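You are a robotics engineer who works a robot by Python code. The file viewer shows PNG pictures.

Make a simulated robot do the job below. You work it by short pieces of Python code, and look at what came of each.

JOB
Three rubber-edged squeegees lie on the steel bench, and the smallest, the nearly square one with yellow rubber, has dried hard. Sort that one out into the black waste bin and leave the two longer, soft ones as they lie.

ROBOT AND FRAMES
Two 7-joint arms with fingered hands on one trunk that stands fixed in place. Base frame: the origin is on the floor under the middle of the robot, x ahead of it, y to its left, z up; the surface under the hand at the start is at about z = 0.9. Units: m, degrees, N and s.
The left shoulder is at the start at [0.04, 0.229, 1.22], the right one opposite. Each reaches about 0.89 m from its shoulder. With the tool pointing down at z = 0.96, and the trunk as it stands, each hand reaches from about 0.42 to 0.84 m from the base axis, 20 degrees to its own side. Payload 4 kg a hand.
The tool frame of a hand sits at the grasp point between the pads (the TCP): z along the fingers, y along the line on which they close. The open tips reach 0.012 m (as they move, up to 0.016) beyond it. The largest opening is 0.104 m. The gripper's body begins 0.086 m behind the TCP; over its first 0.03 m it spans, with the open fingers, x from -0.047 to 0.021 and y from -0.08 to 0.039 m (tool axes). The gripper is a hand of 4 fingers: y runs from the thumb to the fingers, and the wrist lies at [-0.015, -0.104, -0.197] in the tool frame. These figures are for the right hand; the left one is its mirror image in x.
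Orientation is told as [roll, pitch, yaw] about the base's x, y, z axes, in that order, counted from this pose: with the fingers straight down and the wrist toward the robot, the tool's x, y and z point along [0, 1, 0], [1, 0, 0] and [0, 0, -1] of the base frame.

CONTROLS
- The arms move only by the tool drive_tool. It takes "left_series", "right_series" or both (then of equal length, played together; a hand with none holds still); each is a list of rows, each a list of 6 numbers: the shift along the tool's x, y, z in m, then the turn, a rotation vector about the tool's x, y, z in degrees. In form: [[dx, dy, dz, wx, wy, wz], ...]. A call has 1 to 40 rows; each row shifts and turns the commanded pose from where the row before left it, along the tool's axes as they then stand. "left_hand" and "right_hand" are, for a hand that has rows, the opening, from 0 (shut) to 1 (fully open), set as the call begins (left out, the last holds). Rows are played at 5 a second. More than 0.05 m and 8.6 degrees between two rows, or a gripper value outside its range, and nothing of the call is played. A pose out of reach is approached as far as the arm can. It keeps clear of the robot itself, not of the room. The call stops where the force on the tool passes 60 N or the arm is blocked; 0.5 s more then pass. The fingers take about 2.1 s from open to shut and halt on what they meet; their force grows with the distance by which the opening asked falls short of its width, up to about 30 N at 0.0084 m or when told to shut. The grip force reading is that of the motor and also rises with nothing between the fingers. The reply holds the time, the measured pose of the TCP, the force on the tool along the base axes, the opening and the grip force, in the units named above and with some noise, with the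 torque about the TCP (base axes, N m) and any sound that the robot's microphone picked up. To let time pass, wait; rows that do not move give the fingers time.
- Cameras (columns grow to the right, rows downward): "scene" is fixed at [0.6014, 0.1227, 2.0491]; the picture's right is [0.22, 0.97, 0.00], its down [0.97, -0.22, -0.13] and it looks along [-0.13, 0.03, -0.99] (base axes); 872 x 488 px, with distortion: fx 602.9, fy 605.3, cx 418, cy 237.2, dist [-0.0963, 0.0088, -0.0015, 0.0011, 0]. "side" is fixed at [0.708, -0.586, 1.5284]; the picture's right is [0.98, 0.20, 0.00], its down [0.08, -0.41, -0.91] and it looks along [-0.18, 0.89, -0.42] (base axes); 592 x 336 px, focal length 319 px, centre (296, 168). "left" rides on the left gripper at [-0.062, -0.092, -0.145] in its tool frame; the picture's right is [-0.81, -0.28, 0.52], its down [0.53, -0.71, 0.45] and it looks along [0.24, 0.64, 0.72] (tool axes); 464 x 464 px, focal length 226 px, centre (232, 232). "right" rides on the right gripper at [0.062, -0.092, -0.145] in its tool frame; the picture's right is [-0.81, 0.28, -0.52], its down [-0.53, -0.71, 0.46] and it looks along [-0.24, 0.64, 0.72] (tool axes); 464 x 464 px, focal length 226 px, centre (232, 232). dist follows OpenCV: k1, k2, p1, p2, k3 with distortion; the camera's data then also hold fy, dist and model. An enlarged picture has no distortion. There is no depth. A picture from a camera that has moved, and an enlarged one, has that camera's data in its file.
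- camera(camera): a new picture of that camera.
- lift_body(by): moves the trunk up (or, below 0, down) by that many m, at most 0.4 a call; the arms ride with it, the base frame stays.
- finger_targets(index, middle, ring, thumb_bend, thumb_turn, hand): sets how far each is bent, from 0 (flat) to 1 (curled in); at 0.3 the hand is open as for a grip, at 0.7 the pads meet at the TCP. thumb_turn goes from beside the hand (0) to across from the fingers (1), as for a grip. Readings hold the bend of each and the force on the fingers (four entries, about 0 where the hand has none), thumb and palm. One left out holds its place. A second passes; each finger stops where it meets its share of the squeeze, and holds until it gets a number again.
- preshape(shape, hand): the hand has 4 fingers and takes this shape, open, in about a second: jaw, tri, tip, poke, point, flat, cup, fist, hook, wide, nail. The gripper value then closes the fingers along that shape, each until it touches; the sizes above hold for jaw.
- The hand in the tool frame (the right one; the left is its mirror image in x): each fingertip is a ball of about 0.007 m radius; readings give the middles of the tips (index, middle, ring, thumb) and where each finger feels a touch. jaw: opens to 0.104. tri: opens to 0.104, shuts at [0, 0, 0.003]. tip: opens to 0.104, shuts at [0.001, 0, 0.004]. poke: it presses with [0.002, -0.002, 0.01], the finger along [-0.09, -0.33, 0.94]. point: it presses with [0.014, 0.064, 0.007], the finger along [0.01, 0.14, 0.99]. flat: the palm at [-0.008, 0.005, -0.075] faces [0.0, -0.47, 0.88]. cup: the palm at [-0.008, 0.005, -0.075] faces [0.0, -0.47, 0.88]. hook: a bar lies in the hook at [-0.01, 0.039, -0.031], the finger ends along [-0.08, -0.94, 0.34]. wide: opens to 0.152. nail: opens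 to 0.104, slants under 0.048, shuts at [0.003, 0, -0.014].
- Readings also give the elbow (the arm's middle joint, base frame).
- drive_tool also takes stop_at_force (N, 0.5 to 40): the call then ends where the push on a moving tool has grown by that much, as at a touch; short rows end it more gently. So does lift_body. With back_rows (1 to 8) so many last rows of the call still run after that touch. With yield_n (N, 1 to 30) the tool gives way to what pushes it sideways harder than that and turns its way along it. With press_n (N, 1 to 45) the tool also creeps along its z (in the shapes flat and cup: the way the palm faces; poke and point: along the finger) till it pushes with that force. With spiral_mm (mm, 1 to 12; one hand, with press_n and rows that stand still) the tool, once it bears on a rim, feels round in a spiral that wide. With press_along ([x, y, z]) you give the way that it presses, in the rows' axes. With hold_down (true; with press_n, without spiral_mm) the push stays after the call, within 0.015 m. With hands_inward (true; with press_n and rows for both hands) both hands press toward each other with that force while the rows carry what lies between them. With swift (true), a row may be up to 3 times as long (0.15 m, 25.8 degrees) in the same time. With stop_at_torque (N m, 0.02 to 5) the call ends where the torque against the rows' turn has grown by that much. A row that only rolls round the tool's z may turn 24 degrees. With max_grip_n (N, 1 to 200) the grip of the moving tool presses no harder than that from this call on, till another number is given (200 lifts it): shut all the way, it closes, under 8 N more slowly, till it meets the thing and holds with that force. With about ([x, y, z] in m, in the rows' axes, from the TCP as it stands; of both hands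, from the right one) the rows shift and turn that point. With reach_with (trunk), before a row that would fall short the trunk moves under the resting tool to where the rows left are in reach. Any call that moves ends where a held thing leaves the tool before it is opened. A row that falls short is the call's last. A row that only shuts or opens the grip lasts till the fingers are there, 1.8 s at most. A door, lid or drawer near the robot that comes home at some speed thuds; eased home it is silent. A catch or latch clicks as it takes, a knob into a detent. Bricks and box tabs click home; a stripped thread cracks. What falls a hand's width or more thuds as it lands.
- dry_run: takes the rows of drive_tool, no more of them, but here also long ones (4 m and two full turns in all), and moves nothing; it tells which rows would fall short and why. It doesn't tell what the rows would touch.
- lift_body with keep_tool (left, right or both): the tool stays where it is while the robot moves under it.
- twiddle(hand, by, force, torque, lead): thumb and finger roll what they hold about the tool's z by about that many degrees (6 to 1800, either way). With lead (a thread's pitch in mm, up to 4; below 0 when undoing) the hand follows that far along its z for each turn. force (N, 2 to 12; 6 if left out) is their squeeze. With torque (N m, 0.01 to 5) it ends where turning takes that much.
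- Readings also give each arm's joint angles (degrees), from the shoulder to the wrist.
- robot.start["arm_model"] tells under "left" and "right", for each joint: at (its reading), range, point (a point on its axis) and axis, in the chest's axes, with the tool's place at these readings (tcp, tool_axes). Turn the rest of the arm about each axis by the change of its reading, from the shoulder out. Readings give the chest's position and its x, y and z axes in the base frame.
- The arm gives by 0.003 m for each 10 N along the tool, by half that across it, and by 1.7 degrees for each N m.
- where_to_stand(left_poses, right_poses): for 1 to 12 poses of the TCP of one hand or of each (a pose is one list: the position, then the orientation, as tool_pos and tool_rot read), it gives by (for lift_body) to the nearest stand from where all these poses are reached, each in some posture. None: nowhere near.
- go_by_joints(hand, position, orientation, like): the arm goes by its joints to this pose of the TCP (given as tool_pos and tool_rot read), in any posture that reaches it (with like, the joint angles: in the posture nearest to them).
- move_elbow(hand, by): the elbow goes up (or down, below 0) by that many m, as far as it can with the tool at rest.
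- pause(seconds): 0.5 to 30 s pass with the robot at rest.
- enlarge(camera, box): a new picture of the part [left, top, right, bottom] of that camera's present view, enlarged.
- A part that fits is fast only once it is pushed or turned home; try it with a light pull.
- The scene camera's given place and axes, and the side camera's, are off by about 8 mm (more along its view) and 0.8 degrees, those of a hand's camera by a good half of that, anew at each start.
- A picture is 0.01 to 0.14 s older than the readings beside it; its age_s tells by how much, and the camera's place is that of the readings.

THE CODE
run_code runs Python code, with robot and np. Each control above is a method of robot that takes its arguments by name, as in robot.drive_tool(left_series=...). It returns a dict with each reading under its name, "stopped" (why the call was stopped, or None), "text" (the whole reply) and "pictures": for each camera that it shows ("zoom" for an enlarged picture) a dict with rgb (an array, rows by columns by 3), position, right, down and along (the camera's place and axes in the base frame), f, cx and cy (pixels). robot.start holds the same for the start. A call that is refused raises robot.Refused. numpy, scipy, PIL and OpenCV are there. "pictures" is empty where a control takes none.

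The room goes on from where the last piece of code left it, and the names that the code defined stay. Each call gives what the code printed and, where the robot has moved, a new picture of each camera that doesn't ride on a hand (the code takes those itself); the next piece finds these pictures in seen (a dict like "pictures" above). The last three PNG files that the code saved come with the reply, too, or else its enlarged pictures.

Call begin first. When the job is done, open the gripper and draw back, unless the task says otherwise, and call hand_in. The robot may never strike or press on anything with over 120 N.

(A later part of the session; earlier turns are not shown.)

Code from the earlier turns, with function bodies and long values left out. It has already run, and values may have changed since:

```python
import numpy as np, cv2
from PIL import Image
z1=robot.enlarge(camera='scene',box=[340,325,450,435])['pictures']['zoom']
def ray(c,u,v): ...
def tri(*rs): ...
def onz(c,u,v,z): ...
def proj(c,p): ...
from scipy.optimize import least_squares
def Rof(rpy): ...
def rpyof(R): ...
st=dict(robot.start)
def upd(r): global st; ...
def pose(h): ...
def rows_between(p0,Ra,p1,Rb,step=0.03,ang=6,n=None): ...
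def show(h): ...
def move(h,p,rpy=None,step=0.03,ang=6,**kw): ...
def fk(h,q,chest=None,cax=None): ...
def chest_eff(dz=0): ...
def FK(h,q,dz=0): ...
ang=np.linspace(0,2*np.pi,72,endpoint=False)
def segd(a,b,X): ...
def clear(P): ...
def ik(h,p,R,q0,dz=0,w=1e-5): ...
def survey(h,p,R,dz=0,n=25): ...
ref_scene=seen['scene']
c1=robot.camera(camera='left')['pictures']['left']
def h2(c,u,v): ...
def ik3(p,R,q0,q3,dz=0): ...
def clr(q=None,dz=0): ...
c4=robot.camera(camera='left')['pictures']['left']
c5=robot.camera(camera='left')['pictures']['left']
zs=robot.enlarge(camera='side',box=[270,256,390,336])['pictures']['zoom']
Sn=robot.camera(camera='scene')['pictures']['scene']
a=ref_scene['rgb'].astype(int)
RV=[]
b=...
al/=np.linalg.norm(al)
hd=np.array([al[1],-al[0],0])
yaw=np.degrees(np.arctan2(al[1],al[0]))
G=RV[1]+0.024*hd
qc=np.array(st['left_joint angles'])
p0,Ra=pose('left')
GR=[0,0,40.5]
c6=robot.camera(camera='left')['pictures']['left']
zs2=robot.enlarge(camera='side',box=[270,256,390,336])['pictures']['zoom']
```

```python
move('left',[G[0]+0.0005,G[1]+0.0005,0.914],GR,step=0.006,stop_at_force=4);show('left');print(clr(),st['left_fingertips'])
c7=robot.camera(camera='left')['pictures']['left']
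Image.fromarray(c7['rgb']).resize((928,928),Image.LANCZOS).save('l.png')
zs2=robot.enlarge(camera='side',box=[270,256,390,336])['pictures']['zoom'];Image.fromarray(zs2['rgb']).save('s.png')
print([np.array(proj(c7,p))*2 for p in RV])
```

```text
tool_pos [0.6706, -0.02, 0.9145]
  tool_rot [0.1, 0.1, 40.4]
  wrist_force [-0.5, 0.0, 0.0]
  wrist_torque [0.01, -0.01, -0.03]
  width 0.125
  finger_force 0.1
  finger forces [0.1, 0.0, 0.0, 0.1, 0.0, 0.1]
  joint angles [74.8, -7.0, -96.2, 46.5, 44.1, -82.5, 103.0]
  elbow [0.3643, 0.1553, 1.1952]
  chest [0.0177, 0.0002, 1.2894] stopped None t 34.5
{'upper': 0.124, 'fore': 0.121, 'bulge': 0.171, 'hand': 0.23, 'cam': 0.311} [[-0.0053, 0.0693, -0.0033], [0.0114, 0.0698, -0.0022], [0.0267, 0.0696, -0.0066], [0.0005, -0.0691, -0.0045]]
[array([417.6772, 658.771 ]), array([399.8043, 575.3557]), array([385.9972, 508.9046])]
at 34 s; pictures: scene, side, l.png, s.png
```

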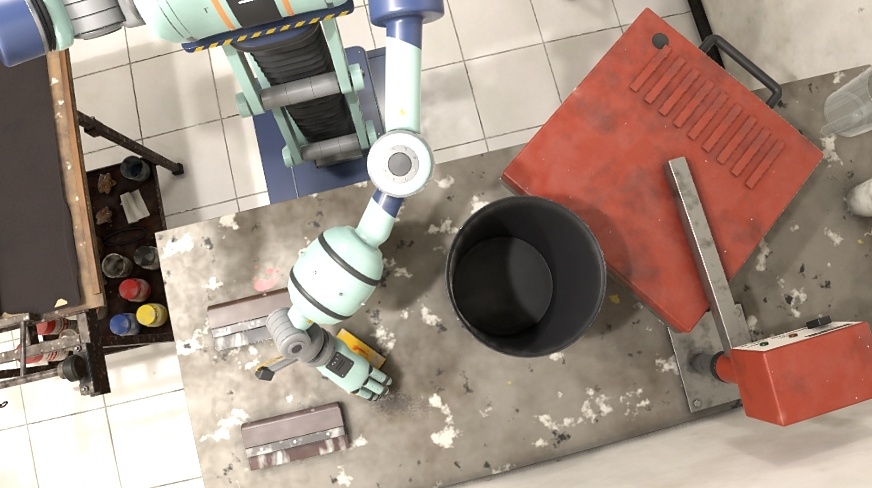

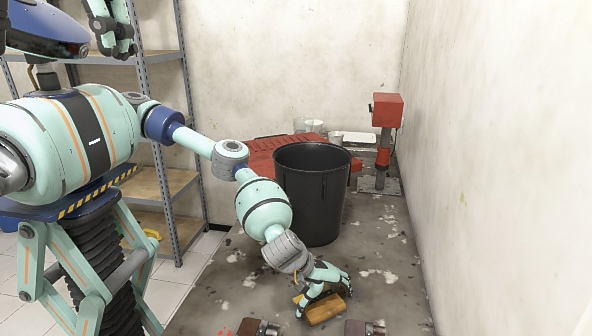

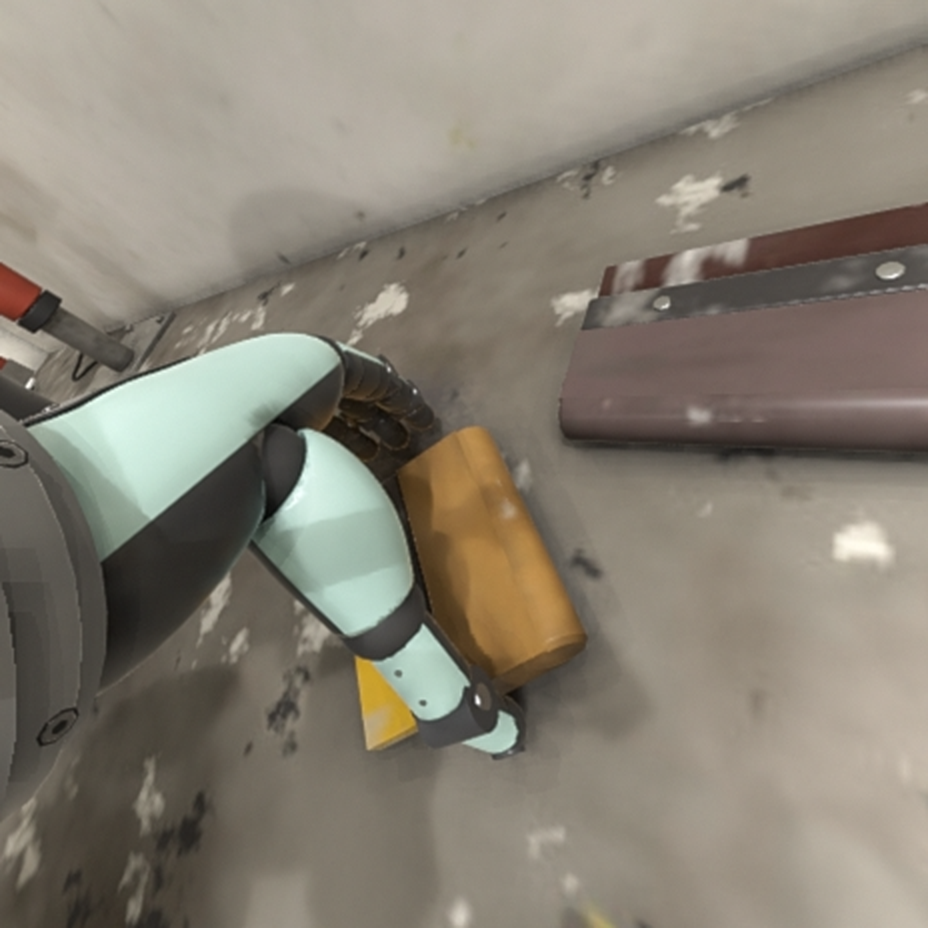

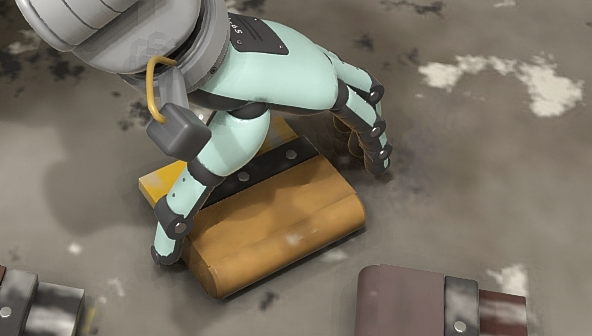

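```python
upd(robot.drive_tool(left_series=[[0,-0.003,0.001,0,0,0]]))
upd(robot.drive_tool(left_series=[[0]*6]*6,left_hand=0.0,max_grip_n=20));print(st['text'])
c8=robot.camera(camera='left')['pictures']['left']
Image.fromarray(c8['rgb']).resize((928,928),Image.LANCZOS).save('l.png')
zs2=robot.enlarge(camera='side',box=[270,256,390,336])['pictures']['zoom'];Image.fromarray(zs2['rgb']).save('s.png')
```

```text
t: 37.3
left_tool_pos: [0.6667, -0.025, 0.9149]
left_tool_rot: [-0.1, 0.3, 40.3]
left_wrist_force: [-2.0, -0.7, 4.3]
left_mean force: [-0.27, -0.03, 0.94]
left_wrist_torque: [-0.09, 0.0, -0.02]
left_width: 0.0918
left_finger_force: 20.2
left_shape: wide
left_bend: [0.33, 0.36, 0.37, 0.35, 0.97]
left_finger forces: [11.9, 6.8, 4.5, 0.1, 25.1, 0.0]
left_fingertips: [[-0.0057, 0.054, 0.0047], [0.011, 0.0512, 0.0043], [0.028, 0.0495, 0.0001], [-0.0006, -0.0601, 0.001]]
left_touch: [[-0.0071, 0.0463, -0.007], [0.0114, 0.0453, 0.004], [0.0285, 0.0449, 0.0], [-0.0012, -0.0534, -0.0071]]
left_joint angles: [74.8, -7.1, -96.1, 46.8, 44.1, -82.6, 103.2]
left_elbow: [0.3636, 0.1541, 1.1963]
right_tool_pos: [0.4451, -0.3305, 1.5101]
right_tool_rot: [-0.3, -0.1, 10.0]
right_wrist_force: [-0.4, -0.1, -0.7]
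right_mean force: [0.03, -0.04, -0.01]
right_wrist_torque: [0.02, 0.01, 0.0]
right_width: 0.1037
right_finger_force: 0.0
right_shape: jaw
right_bend: [0.3, 0.3, 0.3, 0.3, 0.97]
right_finger forces: [0.0, 0.0, 0.0, 0.0, 0.1, 0.0]
right_fingertips: [[0.0064, 0.0577, 0.0026], [-0.011, 0.0592, 0.0046], [-0.0288, 0.0592, 0.0], [0.0004, -0.0589, 0.0021]]
right_joint angles: [142.1, 55.1, -83.8, 85.3, -77.6, 105.8, -154.8]
right_elbow: [0.1744, -0.494, 1.4657]
left joints allow a turn about the tool's z of: [120.0, -10.0]
trunk travel left (down, up): [-0.495, 0.012]
chest position: [0.0167, 0.0001, 1.2884]
chest axes: [[0.9999, 0.0, -0.013], [0.0, 1.0, 0.0], [0.013, 0.0, 0.9999]]
at 37 s; pictures: scene, side, l.png, s.png
```

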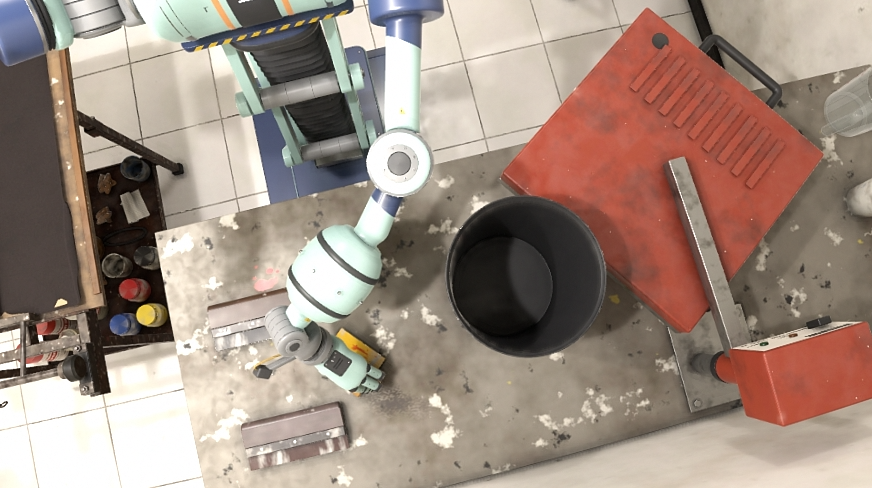

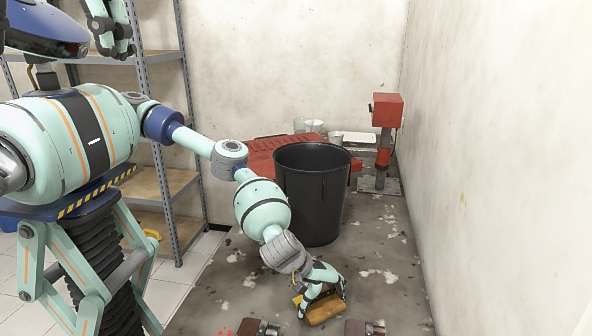

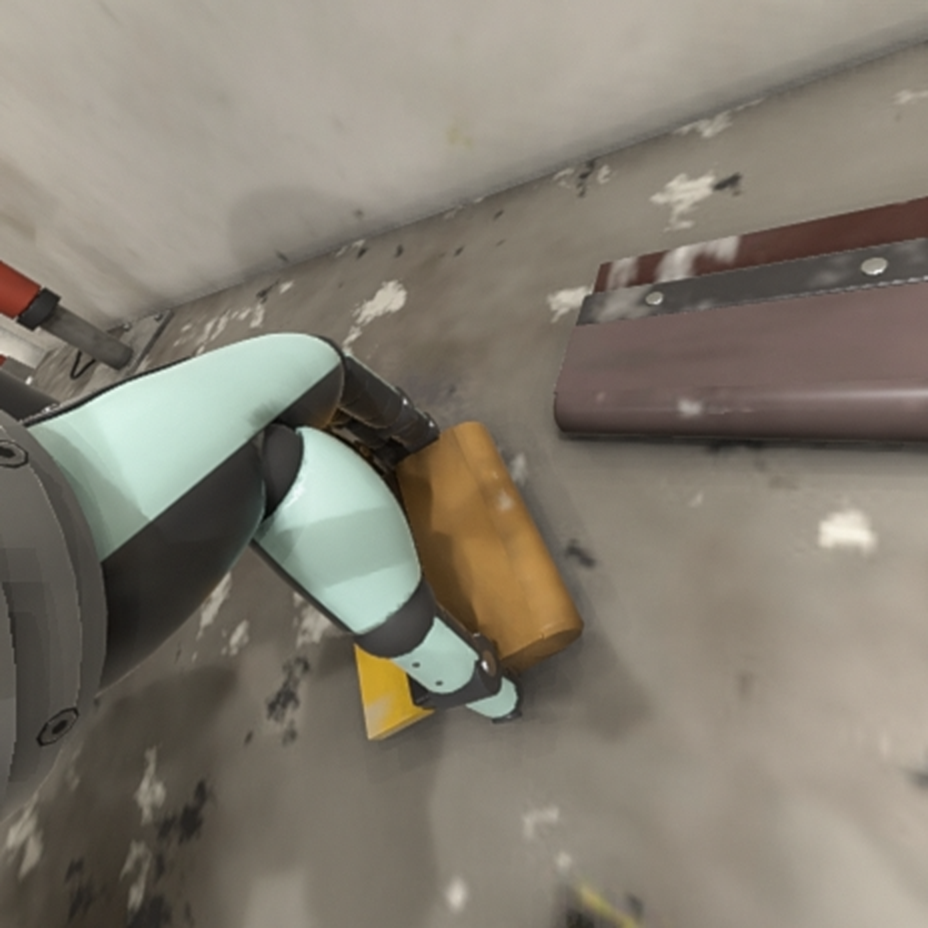

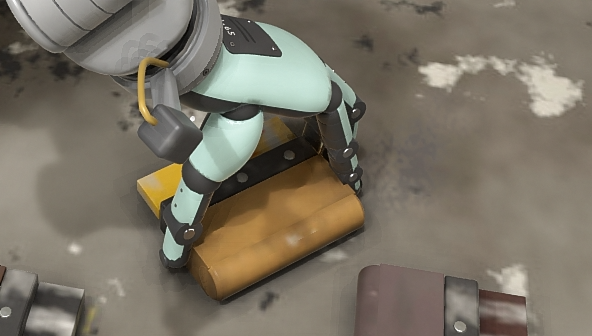

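```python
p0,_=pose('left')
move('left',p0+[0,0,0.05],None,step=0.007);show('left');print(st['left_touch'] if 'left_touch' in st else None,clr())
r=upd(robot.pause(seconds=1));print(r['left_wrist_force'],r.get('left_mean force'),r['left_finger forces'],r.get('left_touch'))
c9=robot.camera(camera='left')['pictures']['left']
Image.fromarray(c9['rgb']).resize((928,928),Image.LANCZOS).save('l.png')
zs2=robot.enlarge(camera='side',box=[260,236,400,336])['pictures']['zoom'];Image.fromarray(zs2['rgb']).save('s.png')
```

```text
tool_pos [0.6667, -0.0235, 0.9618]
  tool_rot [0.1, 0.1, 40.3]
  wrist_force [0.2, 0.3, -0.4]
  wrist_torque [-0.01, 0.0, 0.04]
  width 0.0912
  finger_force 20.3
  finger forces [11.3, 7.5, 4.2, 0.1, 22.9, 0.1]
  joint angles [78.6, -4.8, -93.2, 52.8, 45.1, -88.2, 102.6]
  elbow [0.3755, 0.1698, 1.2201]
  chest [0.0179, 0.0005, 1.289] stopped None t 39.4
[[-0.0078, 0.047, -0.0073], [0.0111, 0.0472, 0.004], [0.0273, 0.0457, -0.0004], [-0.0002, -0.0533, -0.0058]] {'upper': 0.12, 'fore': 0.117, 'bulge': 0.168, 'hand': 0.226, 'cam': 0.308}
[-0.2, 0.0, -1.5] [0.07, -0.14, -1.14] [11.1, 7.3, 3.9, 0.1, 22.0, 0.1] [[-0.0061, 0.0468, -0.0071], [0.0108, 0.0469, 0.0039], [0.0272, 0.0464, -0.0003], [0.0001, -0.0531, -0.0062]]
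at 40 s; pictures: scene, side, l.png, s.png
```

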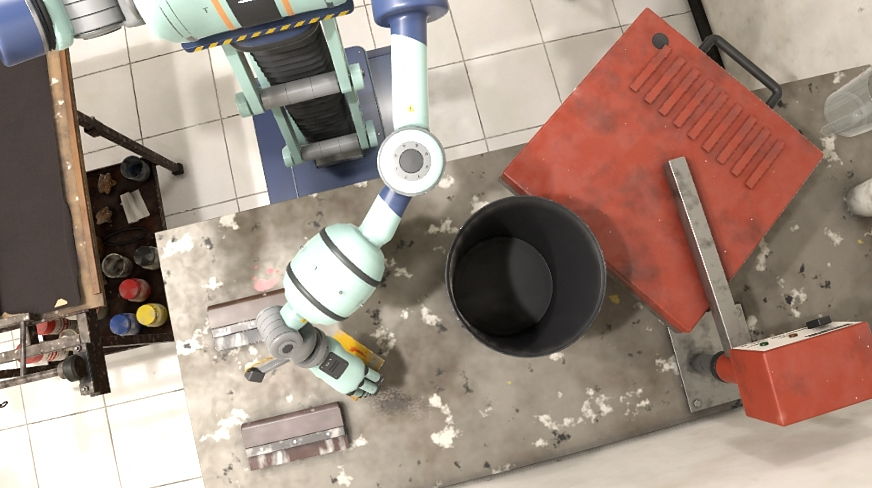

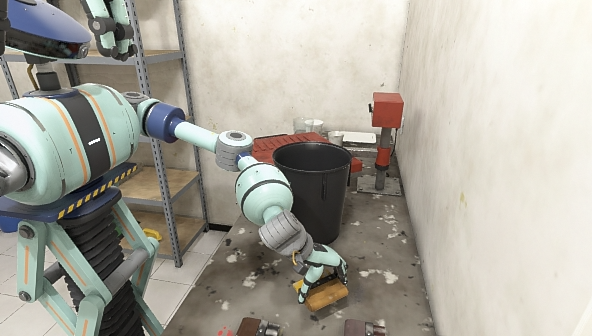

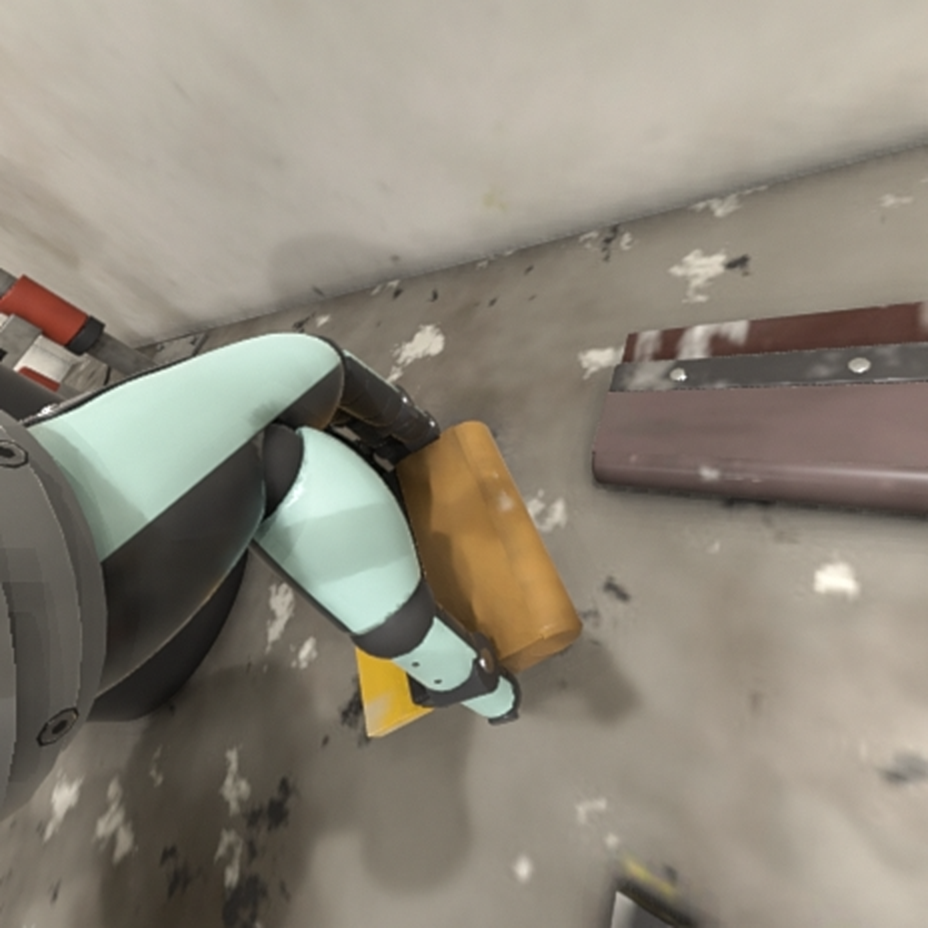

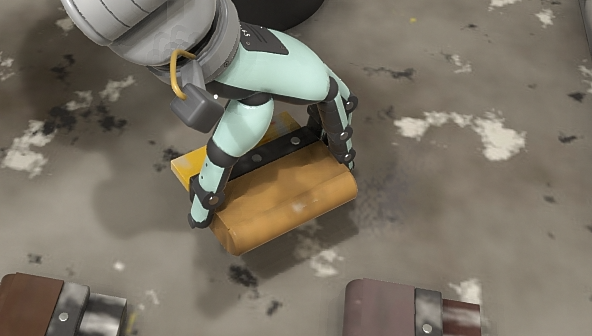

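```python
for z in (1.04,1.12,1.20,1.29):
    move('left',[0.66,-0.02,z],GR,step=0.014);print(z,st['stopped'],st['left_joint angles'],clr(),st['left_width'],st['left_finger_force'])
    if st['stopped'] or clr()['upper']<0.1: break
upd(robot.move_elbow(hand='left',by=0.12));show('left');print(clr())
c10=robot.camera(camera='left')['pictures']['left']
Image.fromarray(c10['rgb']).resize((928,928),Image.LANCZOS).save('l.png')
zb=robot.enlarge(camera='scene',box=[420,180,640,370])['pictures']['zoom'];Image.fromarray(zb['rgb']).save('b.png')
```

```text
1.04 None [84.4, -1.7, -88.5, 61.1, 47.1, -97.2, 101.8] {'upper': 0.128, 'fore': 0.128, 'bulge': 0.181, 'hand': 0.211, 'cam': 0.302} 0.0911 20.0
1.12 None [91.6, -1.3, -85.4, 62.0, 51.8, -101.7, 98.3] {'upper': 0.16, 'fore': 0.16, 'bulge': 0.217, 'hand': 0.204, 'cam': 0.318} 0.0926 19.9
1.2 None [100.3, -2.1, -85.3, 59.1, 58.5, -104.2, 94.7] {'upper': 0.209, 'fore': 0.209, 'bulge': 0.271, 'hand': 0.203, 'cam': 0.352} 0.0926 19.8
1.29 None [112.0, -6.8, -87.9, 46.1, 67.8, -104.3, 86.0] {'upper': 0.277, 'fore': 0.277, 'bulge': 0.346, 'hand': 0.242, 'cam': 0.41} 0.0925 19.7
  tool_pos [0.6602, -0.0218, 1.2924]
  tool_rot [-0.3, 0.2, 40.3]
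  wrist_force [0.1, 0.3, -1.0]
  wrist_torque [0.0, -0.01, 0.02]
  width 0.0922
  finger_force 20.1
  finger forces [12.4, 5.8, 3.6, 0.1, 21.7, 0.1]
  joint angles [129.6, -13.3, -132.5, 46.1, 114.9, -84.0, 85.6]
  elbow [0.3082, 0.128, 1.4754]
  chest [0.0176, -0.0005, 1.2836] stopped None t 49.1
{'upper': 0.353, 'fore': 0.362, 'bulge': 0.377, 'hand': 0.242, 'cam': 0.411}
at 49 s; pictures: scene, side, l.png, b.png
```

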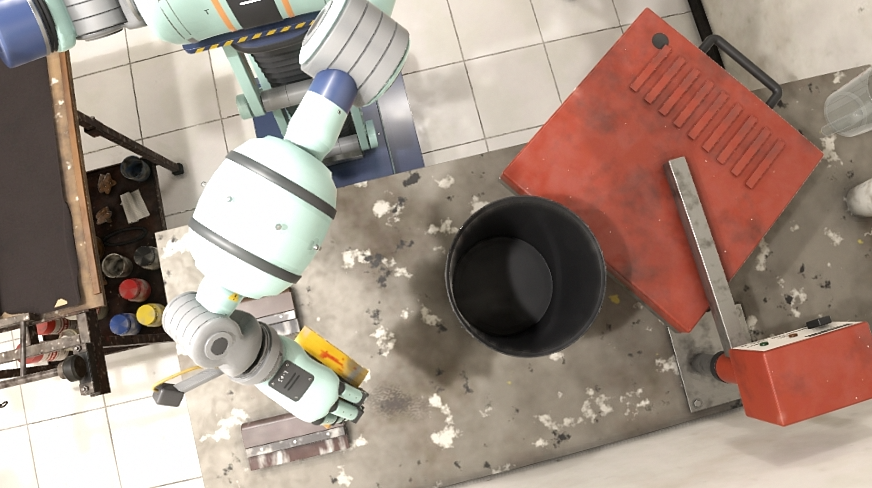

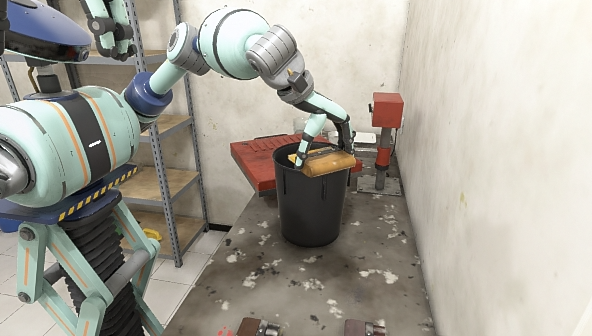

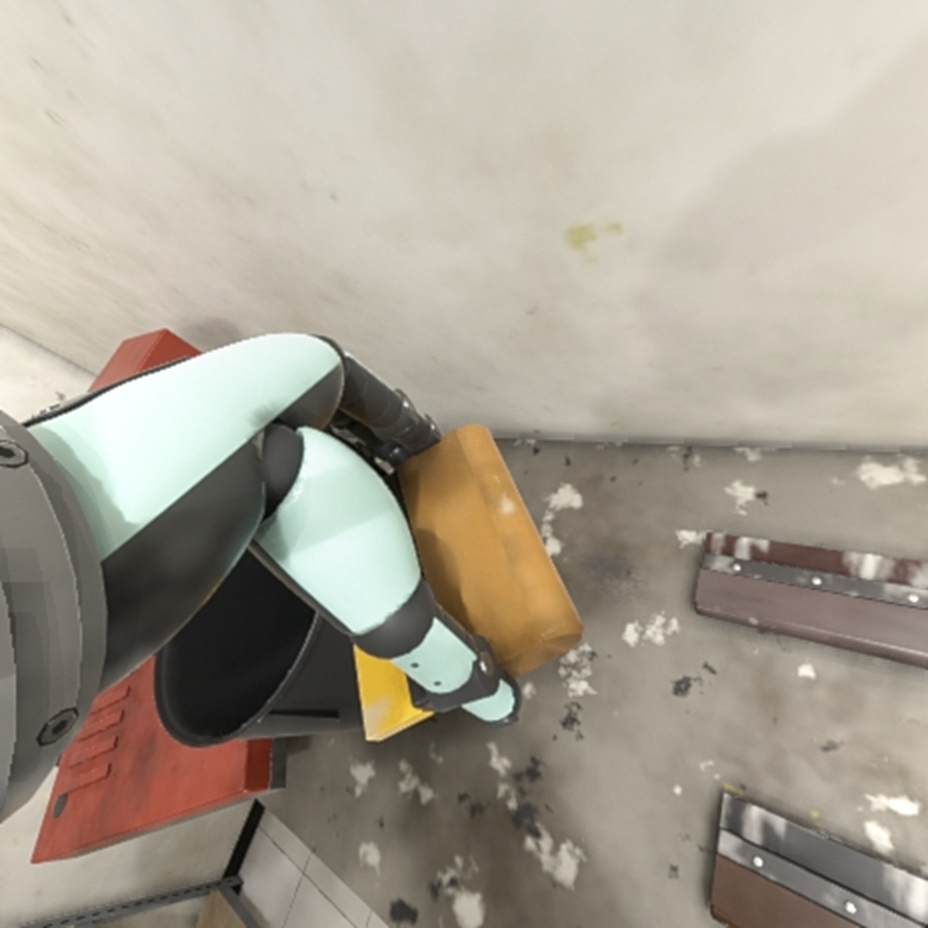

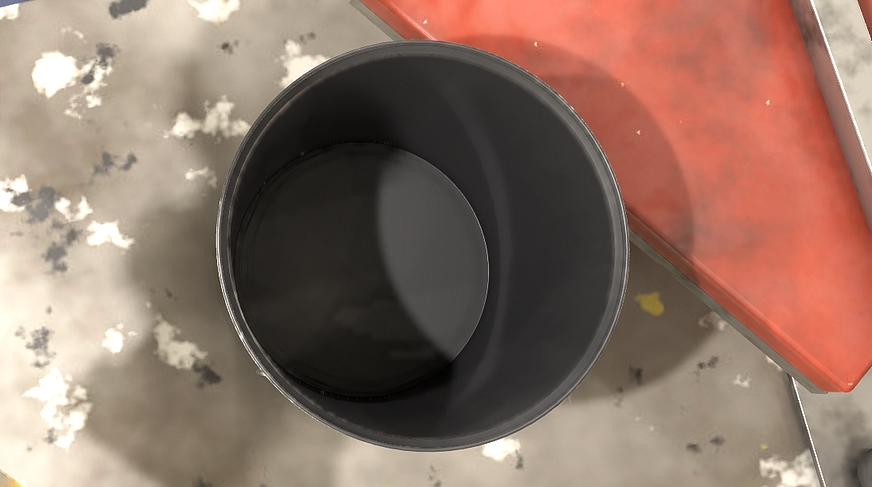

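```python
bias=np.array([0.6999,0.0648,0.9234])-onz(z1,434,222,0.9234);print('scene bias',bias)
rim=[(217,245),(422,40),(629,245),(422,451),(277,100),(568,101),(568,391),(277,391)]
bot=[(234,270),(361,142),(489,270),(361,398)]
def circ(P):
    s=least_squares(lambda x:np.linalg.norm(P[:,:2]-x[:2],axis=1)-x[2],[0.58,0.29,0.1]);return s.x,np.abs(s.fun).max()
print('bottom',circ(np.array([onz(zb,*u,0.905)+bias for u in bot])))
for z in (1.15,1.16,1.17,1.18):
    print(z,'scene',circ(np.array([onz(zb,*u,z)+bias*(2.05-z)/1.126 for u in rim])))
    H=np.array([onz(c10,u/2,v/2,z) for u,v in [(156,665),(160,715),(190,745),(230,737),(283,690),(311,640),(321,615)]]+[onz(c1,u/2,v/2,z) for u,v in [(173,665),(182,715),(215,750),(250,754),(300,735),(345,695)]])
    print('   hand',circ(H))
```

```text
scene bias [0.003  0.0088 0.    ]
bottom (array([0.5843, 0.3006, 0.0954]), np.float64(9.969170135305794e-05))
1.15 scene (array([0.581 , 0.3015, 0.1211]), np.float64(0.001469015673486035))
   hand (array([0.5848, 0.3316, 0.1268]), np.float64(0.004974479742572202))
1.16 scene (array([0.5812, 0.2995, 0.1198]), np.float64(0.0014526767670868385))
   hand (array([0.5872, 0.3182, 0.1238]), np.float64(0.0023065531852206056))
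1.17 scene (array([0.5814, 0.2975, 0.1184]), np.float64(0.0014363378826034723))
   hand (array([0.5899, 0.3049, 0.1211]), np.float64(0.0018103380319014206))
1.18 scene (array([0.5816, 0.2955, 0.1171]), np.float64(0.0014199990177368033))
   hand (array([0.593 , 0.2918, 0.1187]), np.float64(0.004531857466820194))
at 49 s; pictures: none, as the robot has not moved
```

```python
BIN=np.array([0.585,0.301])
def bind(p):
    r=np.linalg.norm(p[:2]-BIN);x=np.array([r,p[2]])
    def sd(a,b):
        a=np.array(a);b=np.array(b);t=np.clip((x-a)@(b-a)/((b-a)@(b-a)),0,1);return np.linalg.norm(x-a-t*(b-a))
    return min(sd((0.095,0.9),(0.112,1.168)),sd((0.112,1.168),(0.121,1.168)))
HS={'sq%d'%i:((x,y,z),0.0) for i,(x,y,z) in enumerate([(x,y,z) for x in(-0.031,0.060) for y in(-0.054,0.048) for z in(-0.01,0.014)])}
HS.update(tip1=((-0.006,0.064,0),0.009),tip3=((0.028,0.064,0),0.009),kn1=((-0.008,0.066,-0.035),0.012),kn3=((0.034,0.066,-0.035),0.012),th=((0,-0.066,0),0.009),th2=((0,-0.07,-0.03),0.013),
 palm=((0.013,0.0,-0.09),0.042),palm2=((0.013,-0.04,-0.115),0.042),fl=((0.015,-0.07,-0.154),0.048),wr=((0.015,-0.104,-0.197),0.06),cam=((-0.066,-0.10,-0.155),0.026),cab=((-0.055,-0.115,-0.19),0.02))
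def marg(q,dz=0):
    P,R=FK('left',q,dz);m={k:bind(P[7]+R@np.array(p))-r for k,(p,r) in HS.items()}
    m['bulge']=bind(P[3]+0.63*(P[5]-P[3]))-0.073;m['neck']=bind(P[3]+0.3*(P[5]-P[3]))-0.035;m['elbow']=bind(P[3])-0.065
    return m
def worst(q,n=4,dz=0): return [(k,round(float(v),3)) for k,v in sorted(marg(q,dz).items(),key=lambda kv:kv[1])[:n]]
from scipy.optimize import minimize
qb=np.array([108,39,-137,85,100,-47,40.])
def best(z,q3,yaw):
    cache={'q':qb.copy()}
    def f(x):
        q,e=ik3(np.array([BIN[0]+x[0]/100,BIN[1]+x[1]/100,z]),Rof([x[2]*5,x[3]*5,yaw]),cache['q'],q3);cache['q']=q
        v=np.array(list(marg(q).values()));return np.log(np.exp(-v/0.002).sum())*0.002*100
    s=minimize(f,[0.5,0,0,5],method='Nelder-Mead',options=dict(maxfev=110,initial_simplex=np.array([0.5,0,0,5])+np.vstack([np.zeros(4),np.eye(4)])))
    f(s.x);return s.x*[0.01,0.01,5,5],cache['q']
import time;t0=time.time()
for z in (0.98,0.95):
  for q3 in (-140,-115):
    for yaw in (0,40):
        x,q=best(z,q3,yaw);print(z,q3,yaw,x.round(3),q.round(),worst(q),round(time.time()-t0))
```

```text
0.98 -140 0 [-0.01  -0.014 -6.372 29.564] [ 111.   39. -140.   82.  115.  -49.   32.] [('bulge', 0.018), ('sq5', 0.02), ('kn1', 0.021), ('cam', 0.021)] 3
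0.98 -140 40 [ 0.002 -0.018 -8.22  28.151] [ 113.   41. -140.   88.  101.  -48.   84.] [('bulge', 0.019), ('sq5', 0.02), ('kn1', 0.021), ('kn3', 0.021)] 6
0.98 -115 0 [-0.022  0.026 -0.009 25.317] [  98.   53. -115.   89.   88.  -62.   37.] [('sq4', 0.007), ('th', 0.007), ('kn3', 0.009), ('bulge', 0.009)] 9
0.98 -115 40 [-0.023  0.005  0.224 24.896] [  99.   51. -115.   93.   82.  -69.   84.] [('sq5', 0.004), ('sq4', 0.004), ('bulge', 0.005), ('kn3', 0.008)] 12
0.95 -140 0 [-0.012  0.011  8.341 42.41 ] [ 103.   29. -140.   66.  118.  -64.   19.] [('bulge', 0.004), ('cam', 0.006), ('wr', 0.008), ('sq5', 0.009)] 15
0.95 -140 40 [-0.022 -0.011 -0.93  23.525] [ 110.   41. -140.   93.   89.  -52.   91.] [('bulge', -0.0), ('sq4', 0.004), ('wr', 0.004), ('sq5', 0.005)] 18
0.95 -115 0 [-0.028  0.025  2.295 22.499] [  95.   53. -115.   92.   80.  -58.   42.] [('bulge', -0.007), ('wr', -0.006), ('th', -0.001), ('th2', 0.004)] 21
0.95 -115 40 [-0.043  0.018  2.074 25.61 ] [  95.   53. -115.   94.   79.  -69.   84.] [('bulge', -0.007), ('wr', -0.005), ('kn3', -0.005), ('th', 0.0)] 24
at 49 s; pictures: none, as the robot has not moved
```

```python
for q3 in (-140,-120,-105):
    x,q=best(1.0,q3,20);print(q3,x.round(3),q.round(),worst(q,5))
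BR=[-4,27,20]
p0,Ra=pose('left')
pa=np.array([0.582,0.295,1.28])
rows=rows_between(p0,Ra,pa,Rof(BR),step=0.016,ang=3)
d=robot.dry_run(left_series=rows);print(len(rows),d['text'])
if 'every row' in d['text']:
    upd(robot.drive_tool(left_series=rows));show('left');print(worst(st['left_joint angles']))
c11=robot.camera(camera='left')['pictures']['left']
Image.fromarray(c11['rgb']).resize((928,928),Image.LANCZOS).save('l.png')
```

```text
-140 [-0.006 -0.02  -7.58  35.851] [ 112.   38. -140.   79.  121.  -55.   48.] [('sq5', 0.023), ('kn1', 0.023), ('sq1', 0.024), ('palm', 0.024), ('kn3', 0.026)]
-120 [-0.003 -0.017 -9.711 23.601] [ 104.   51. -120.   92.   89.  -56.   66.] [('bulge', 0.021), ('sq5', 0.021), ('kn1', 0.022), ('kn3', 0.022), ('th', 0.023)]
-105 [-0.006 -0.011 -8.926 21.047] [  94.   55. -105.   94.   79.  -63.   67.] [('bulge', 0.015), ('wr', 0.017), ('sq5', 0.018), ('kn3', 0.019), ('th', 0.023)]
21 every row is in reach
left fingertips at the last pose, as now bent (base frame): [[0.625, 0.307, 1.251], [0.617, 0.322, 1.252], [0.612, 0.338, 1.254], [0.529, 0.278, 1.306]]
  tool_pos [0.5812, 0.2967, 1.2803]
  tool_rot [-3.7, 26.9, 20.5]
  wrist_force [0.0, 0.2, -1.5]
  wrist_torque [-0.01, 0.02, 0.01]
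  width 0.0923
  finger_force 19.8
  finger forces [12.6, 6.0, 3.8, 0.1, 21.8, 0.0]
  joint angles [126.7, 43.5, -113.0, 75.6, 108.0, -90.3, 50.7]
  elbow [0.2645, 0.4441, 1.4413]
  chest [0.0171, -0.0004, 1.2918] stopped None t 53.9
[('sq7', 0.089), ('tip3', 0.09), ('tip1', 0.094), ('sq3', 0.104)]
at 54 s; pictures: scene, side, l.png
```

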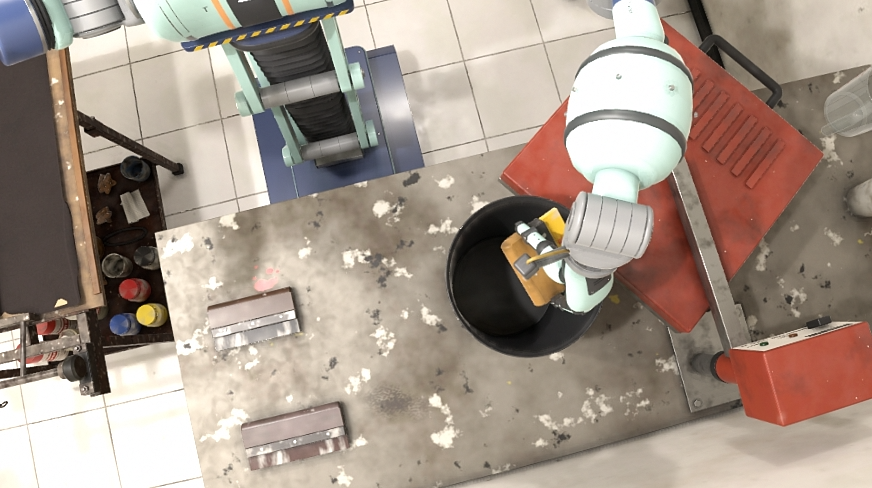

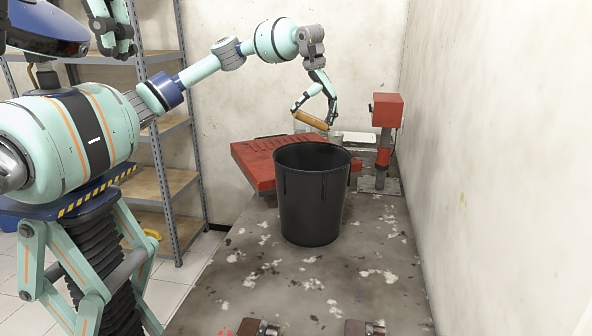

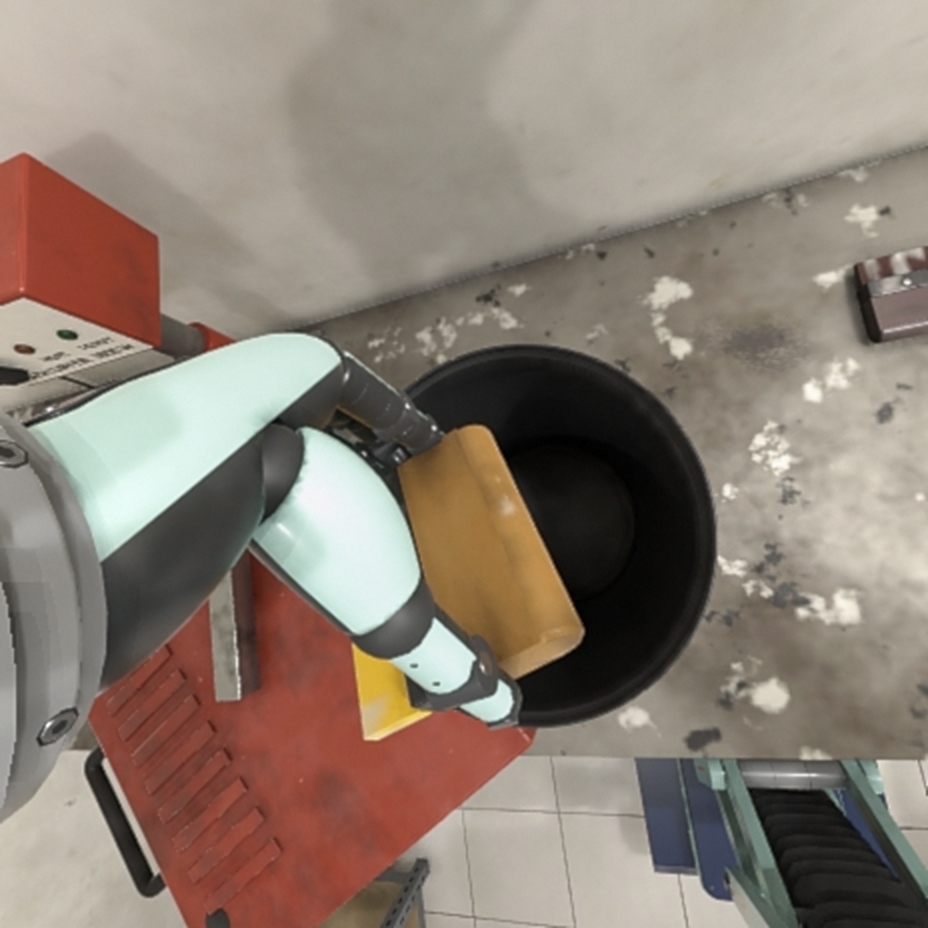

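```python
pts=[(410,388),(460,357),(530,344),(600,360),(660,402),(700,460),(717,535),(704,610),(660,682),(600,715),(540,726)]
for z in (1.155,1.162,1.168,1.175):
    print(z,circ(np.array([onz(c11,u/2,v/2,z) for u,v in pts])))
```

```text
1.155 (array([0.5888, 0.302 , 0.1244]), np.float64(0.001776636487575714))
1.162 (array([0.5888, 0.3006, 0.1215]), np.float64(0.0017349454123691266))
1.168 (array([0.5887, 0.2994, 0.119 ]), np.float64(0.0016992102031520434))
1.175 (array([0.5886, 0.298 , 0.1161]), np.float64(0.0016575191233908493))
at 54 s; pictures: none, as the robot has not moved
```

```python
BIN=np.array([0.587,0.300])
binpts=np.concatenate([np.c_[BIN[0]+r*np.cos(ang),BIN[1]+r*np.sin(ang),np.full(72,z)] for r,z in zip(np.linspace(0.097,0.12,10),np.linspace(0.9,1.168,10))])
BR=[-7,27,20];XY=[0.586,0.286]
move('left',XY+[1.22],BR,step=0.015,ang=2);print(st['left_joint angles'],worst(st['left_joint angles']))
for z in (1.16,1.10):
    upd(robot.move_elbow(hand='left',by=0.08));print(' elbow',st['left_joint angles'],st['left_tool_pos'],st['stopped'])
    move('left',XY+[z],BR,step=0.01,stop_at_force=4);print(z,st['stopped'],st['left_tool_pos'],st['left_wrist_force'],st['left_joint angles'],worst(st['left_joint angles']))
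    if st['stopped']: break
c12=robot.camera(camera='left')['pictures']['left']
Image.fromarray(c12['rgb']).resize((928,928),Image.LANCZOS).save('l.png')
zs2=robot.enlarge(camera='side',box=[200,60,400,200])['pictures']['zoom'];Image.fromarray(zs2['rgb']).save('s.png')
```

```text
[122.4, 46.3, -114.5, 81.4, 107.0, -81.9, 54.7] [('kn3', 0.051), ('tip1', 0.053), ('tip3', 0.054), ('kn1', 0.055)]
 elbow [139.4, 35.1, -147.2, 81.4, 129.9, -65.5, 45.5] [0.5859, 0.2851, 1.2187] None
1.16 None [0.5857, 0.2867, 1.1585] [-0.3, 0.4, -1.2] [131.2, 40.6, -139.9, 85.4, 118.4, -63.3, 52.1] [('kn3', 0.027), ('kn1', 0.028), ('sq5', 0.034), ('sq1', 0.04)]
 elbow [133.7, 38.2, -144.9, 85.4, 122.5, -60.5, 50.2] [0.5859, 0.2871, 1.1589] None
1.1 None [0.5869, 0.2856, 1.1011] [0.2, 0.3, -1.4] [123.8, 42.7, -137.0, 87.4, 111.5, -59.1, 55.9] [('kn3', 0.025), ('kn1', 0.026), ('sq5', 0.029), ('th', 0.034)]
at 63 s; pictures: scene, side, l.png, s.png
```

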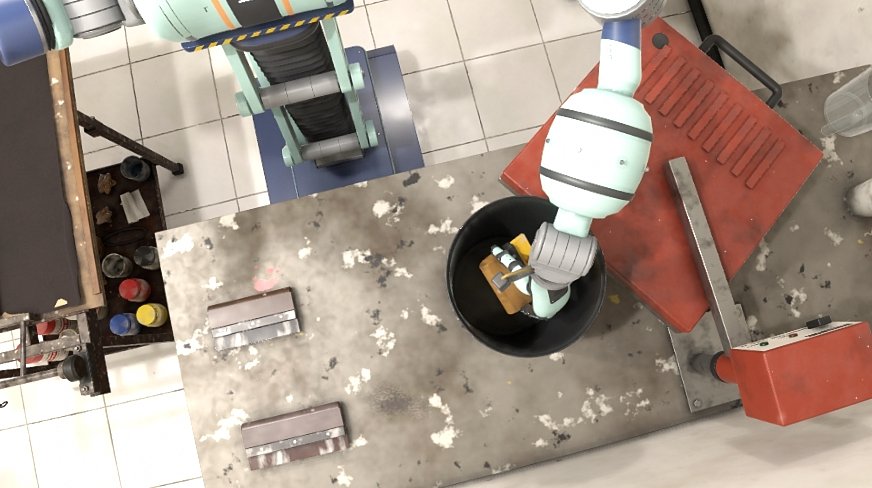

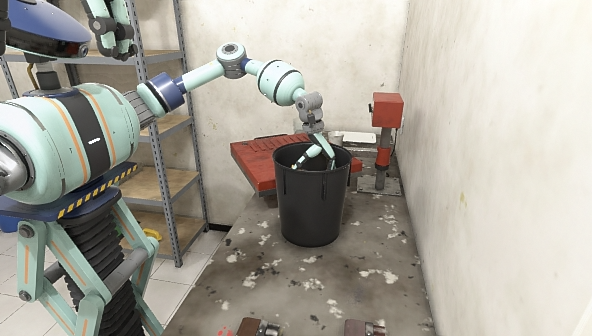

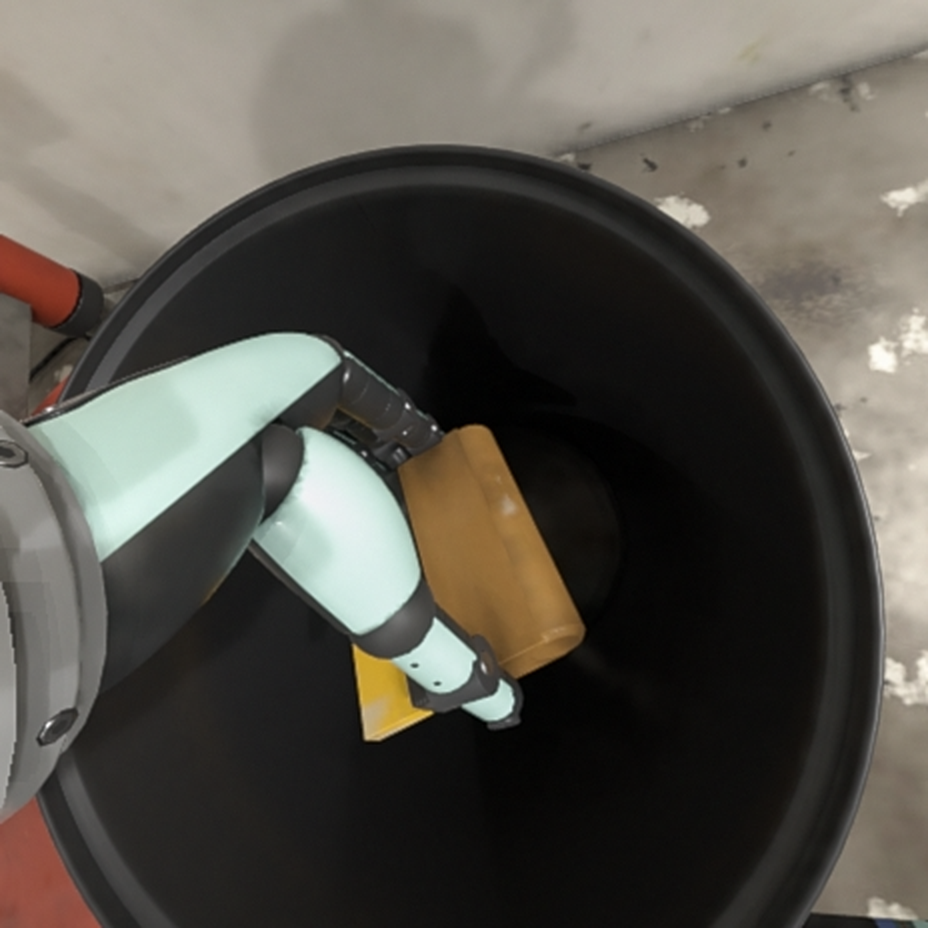

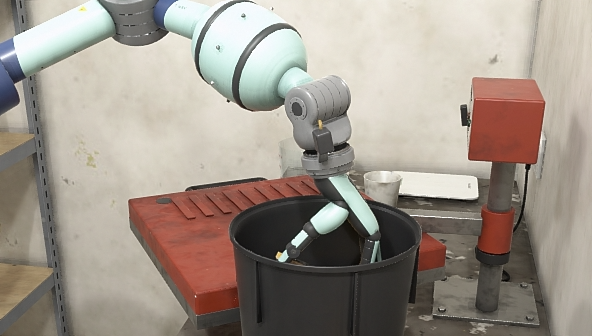

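```python
BR=[-7,28,20];XY=[0.582,0.286]
for z in (1.04,1.005,0.985):
    q,e=ik3(np.array(XY+[z]),Rof(BR),np.array(st['left_joint angles']),-135);w=worst(q);print('pred',z,w)
    if w[0][1]<0.017: break
    upd(robot.move_elbow(hand='left',by=0.03))
    move('left',XY+[z],BR,step=0.008,stop_at_force=3);print(z,st['stopped'],st['left_tool_pos'],st['left_wrist_force'],st['left_joint angles'],worst(st['left_joint angles']))
    if st['stopped']: break
c13=robot.camera(camera='left')['pictures']['left']
Image.fromarray(c13['rgb']).resize((928,928),Image.LANCZOS).save('l.png')
zs2=robot.enlarge(camera='side',box=[200,60,400,200])['pictures']['zoom'];Image.fromarray(zs2['rgb']).save('s.png')
zb2=robot.enlarge(camera='scene',box=[420,180,640,370])['pictures']['zoom'];Image.fromarray(zb2['rgb']).save('b.png')
```

```text
pred 1.04 [('sq5', 0.023), ('kn3', 0.023), ('kn1', 0.025), ('th', 0.028)]
1.04 None [0.5817, 0.2867, 1.0395] [0.7, 0.1, -1.3] [115.9, 43.9, -134.8, 87.7, 106.1, -55.6, 58.1] [('sq5', 0.021), ('kn3', 0.024), ('kn1', 0.026), ('th', 0.027)]
pred 1.005 [('sq5', 0.02), ('kn3', 0.021), ('kn1', 0.022), ('th', 0.026)]
1.005 None [0.5816, 0.2874, 1.0063] [-0.6, -0.4, -1.6] [114.4, 41.0, -140.2, 86.5, 108.1, -49.1, 57.6] [('sq5', 0.02), ('kn3', 0.022), ('kn1', 0.023), ('th', 0.025)]
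pred 0.985 [('sq5', 0.019), ('kn3', 0.02), ('bulge', 0.02), ('kn1', 0.021)]
0.985 None [0.5787, 0.2875, 0.9851] [0.5, 0.1, -1.2] [112.5, 40.5, -141.2, 86.1, 107.7, -46.6, 58.2] [('sq5', 0.016), ('kn3', 0.02), ('kn1', 0.024), ('th', 0.024)]
at 72 s; pictures: scene, side, l.png, s.png, b.png
```

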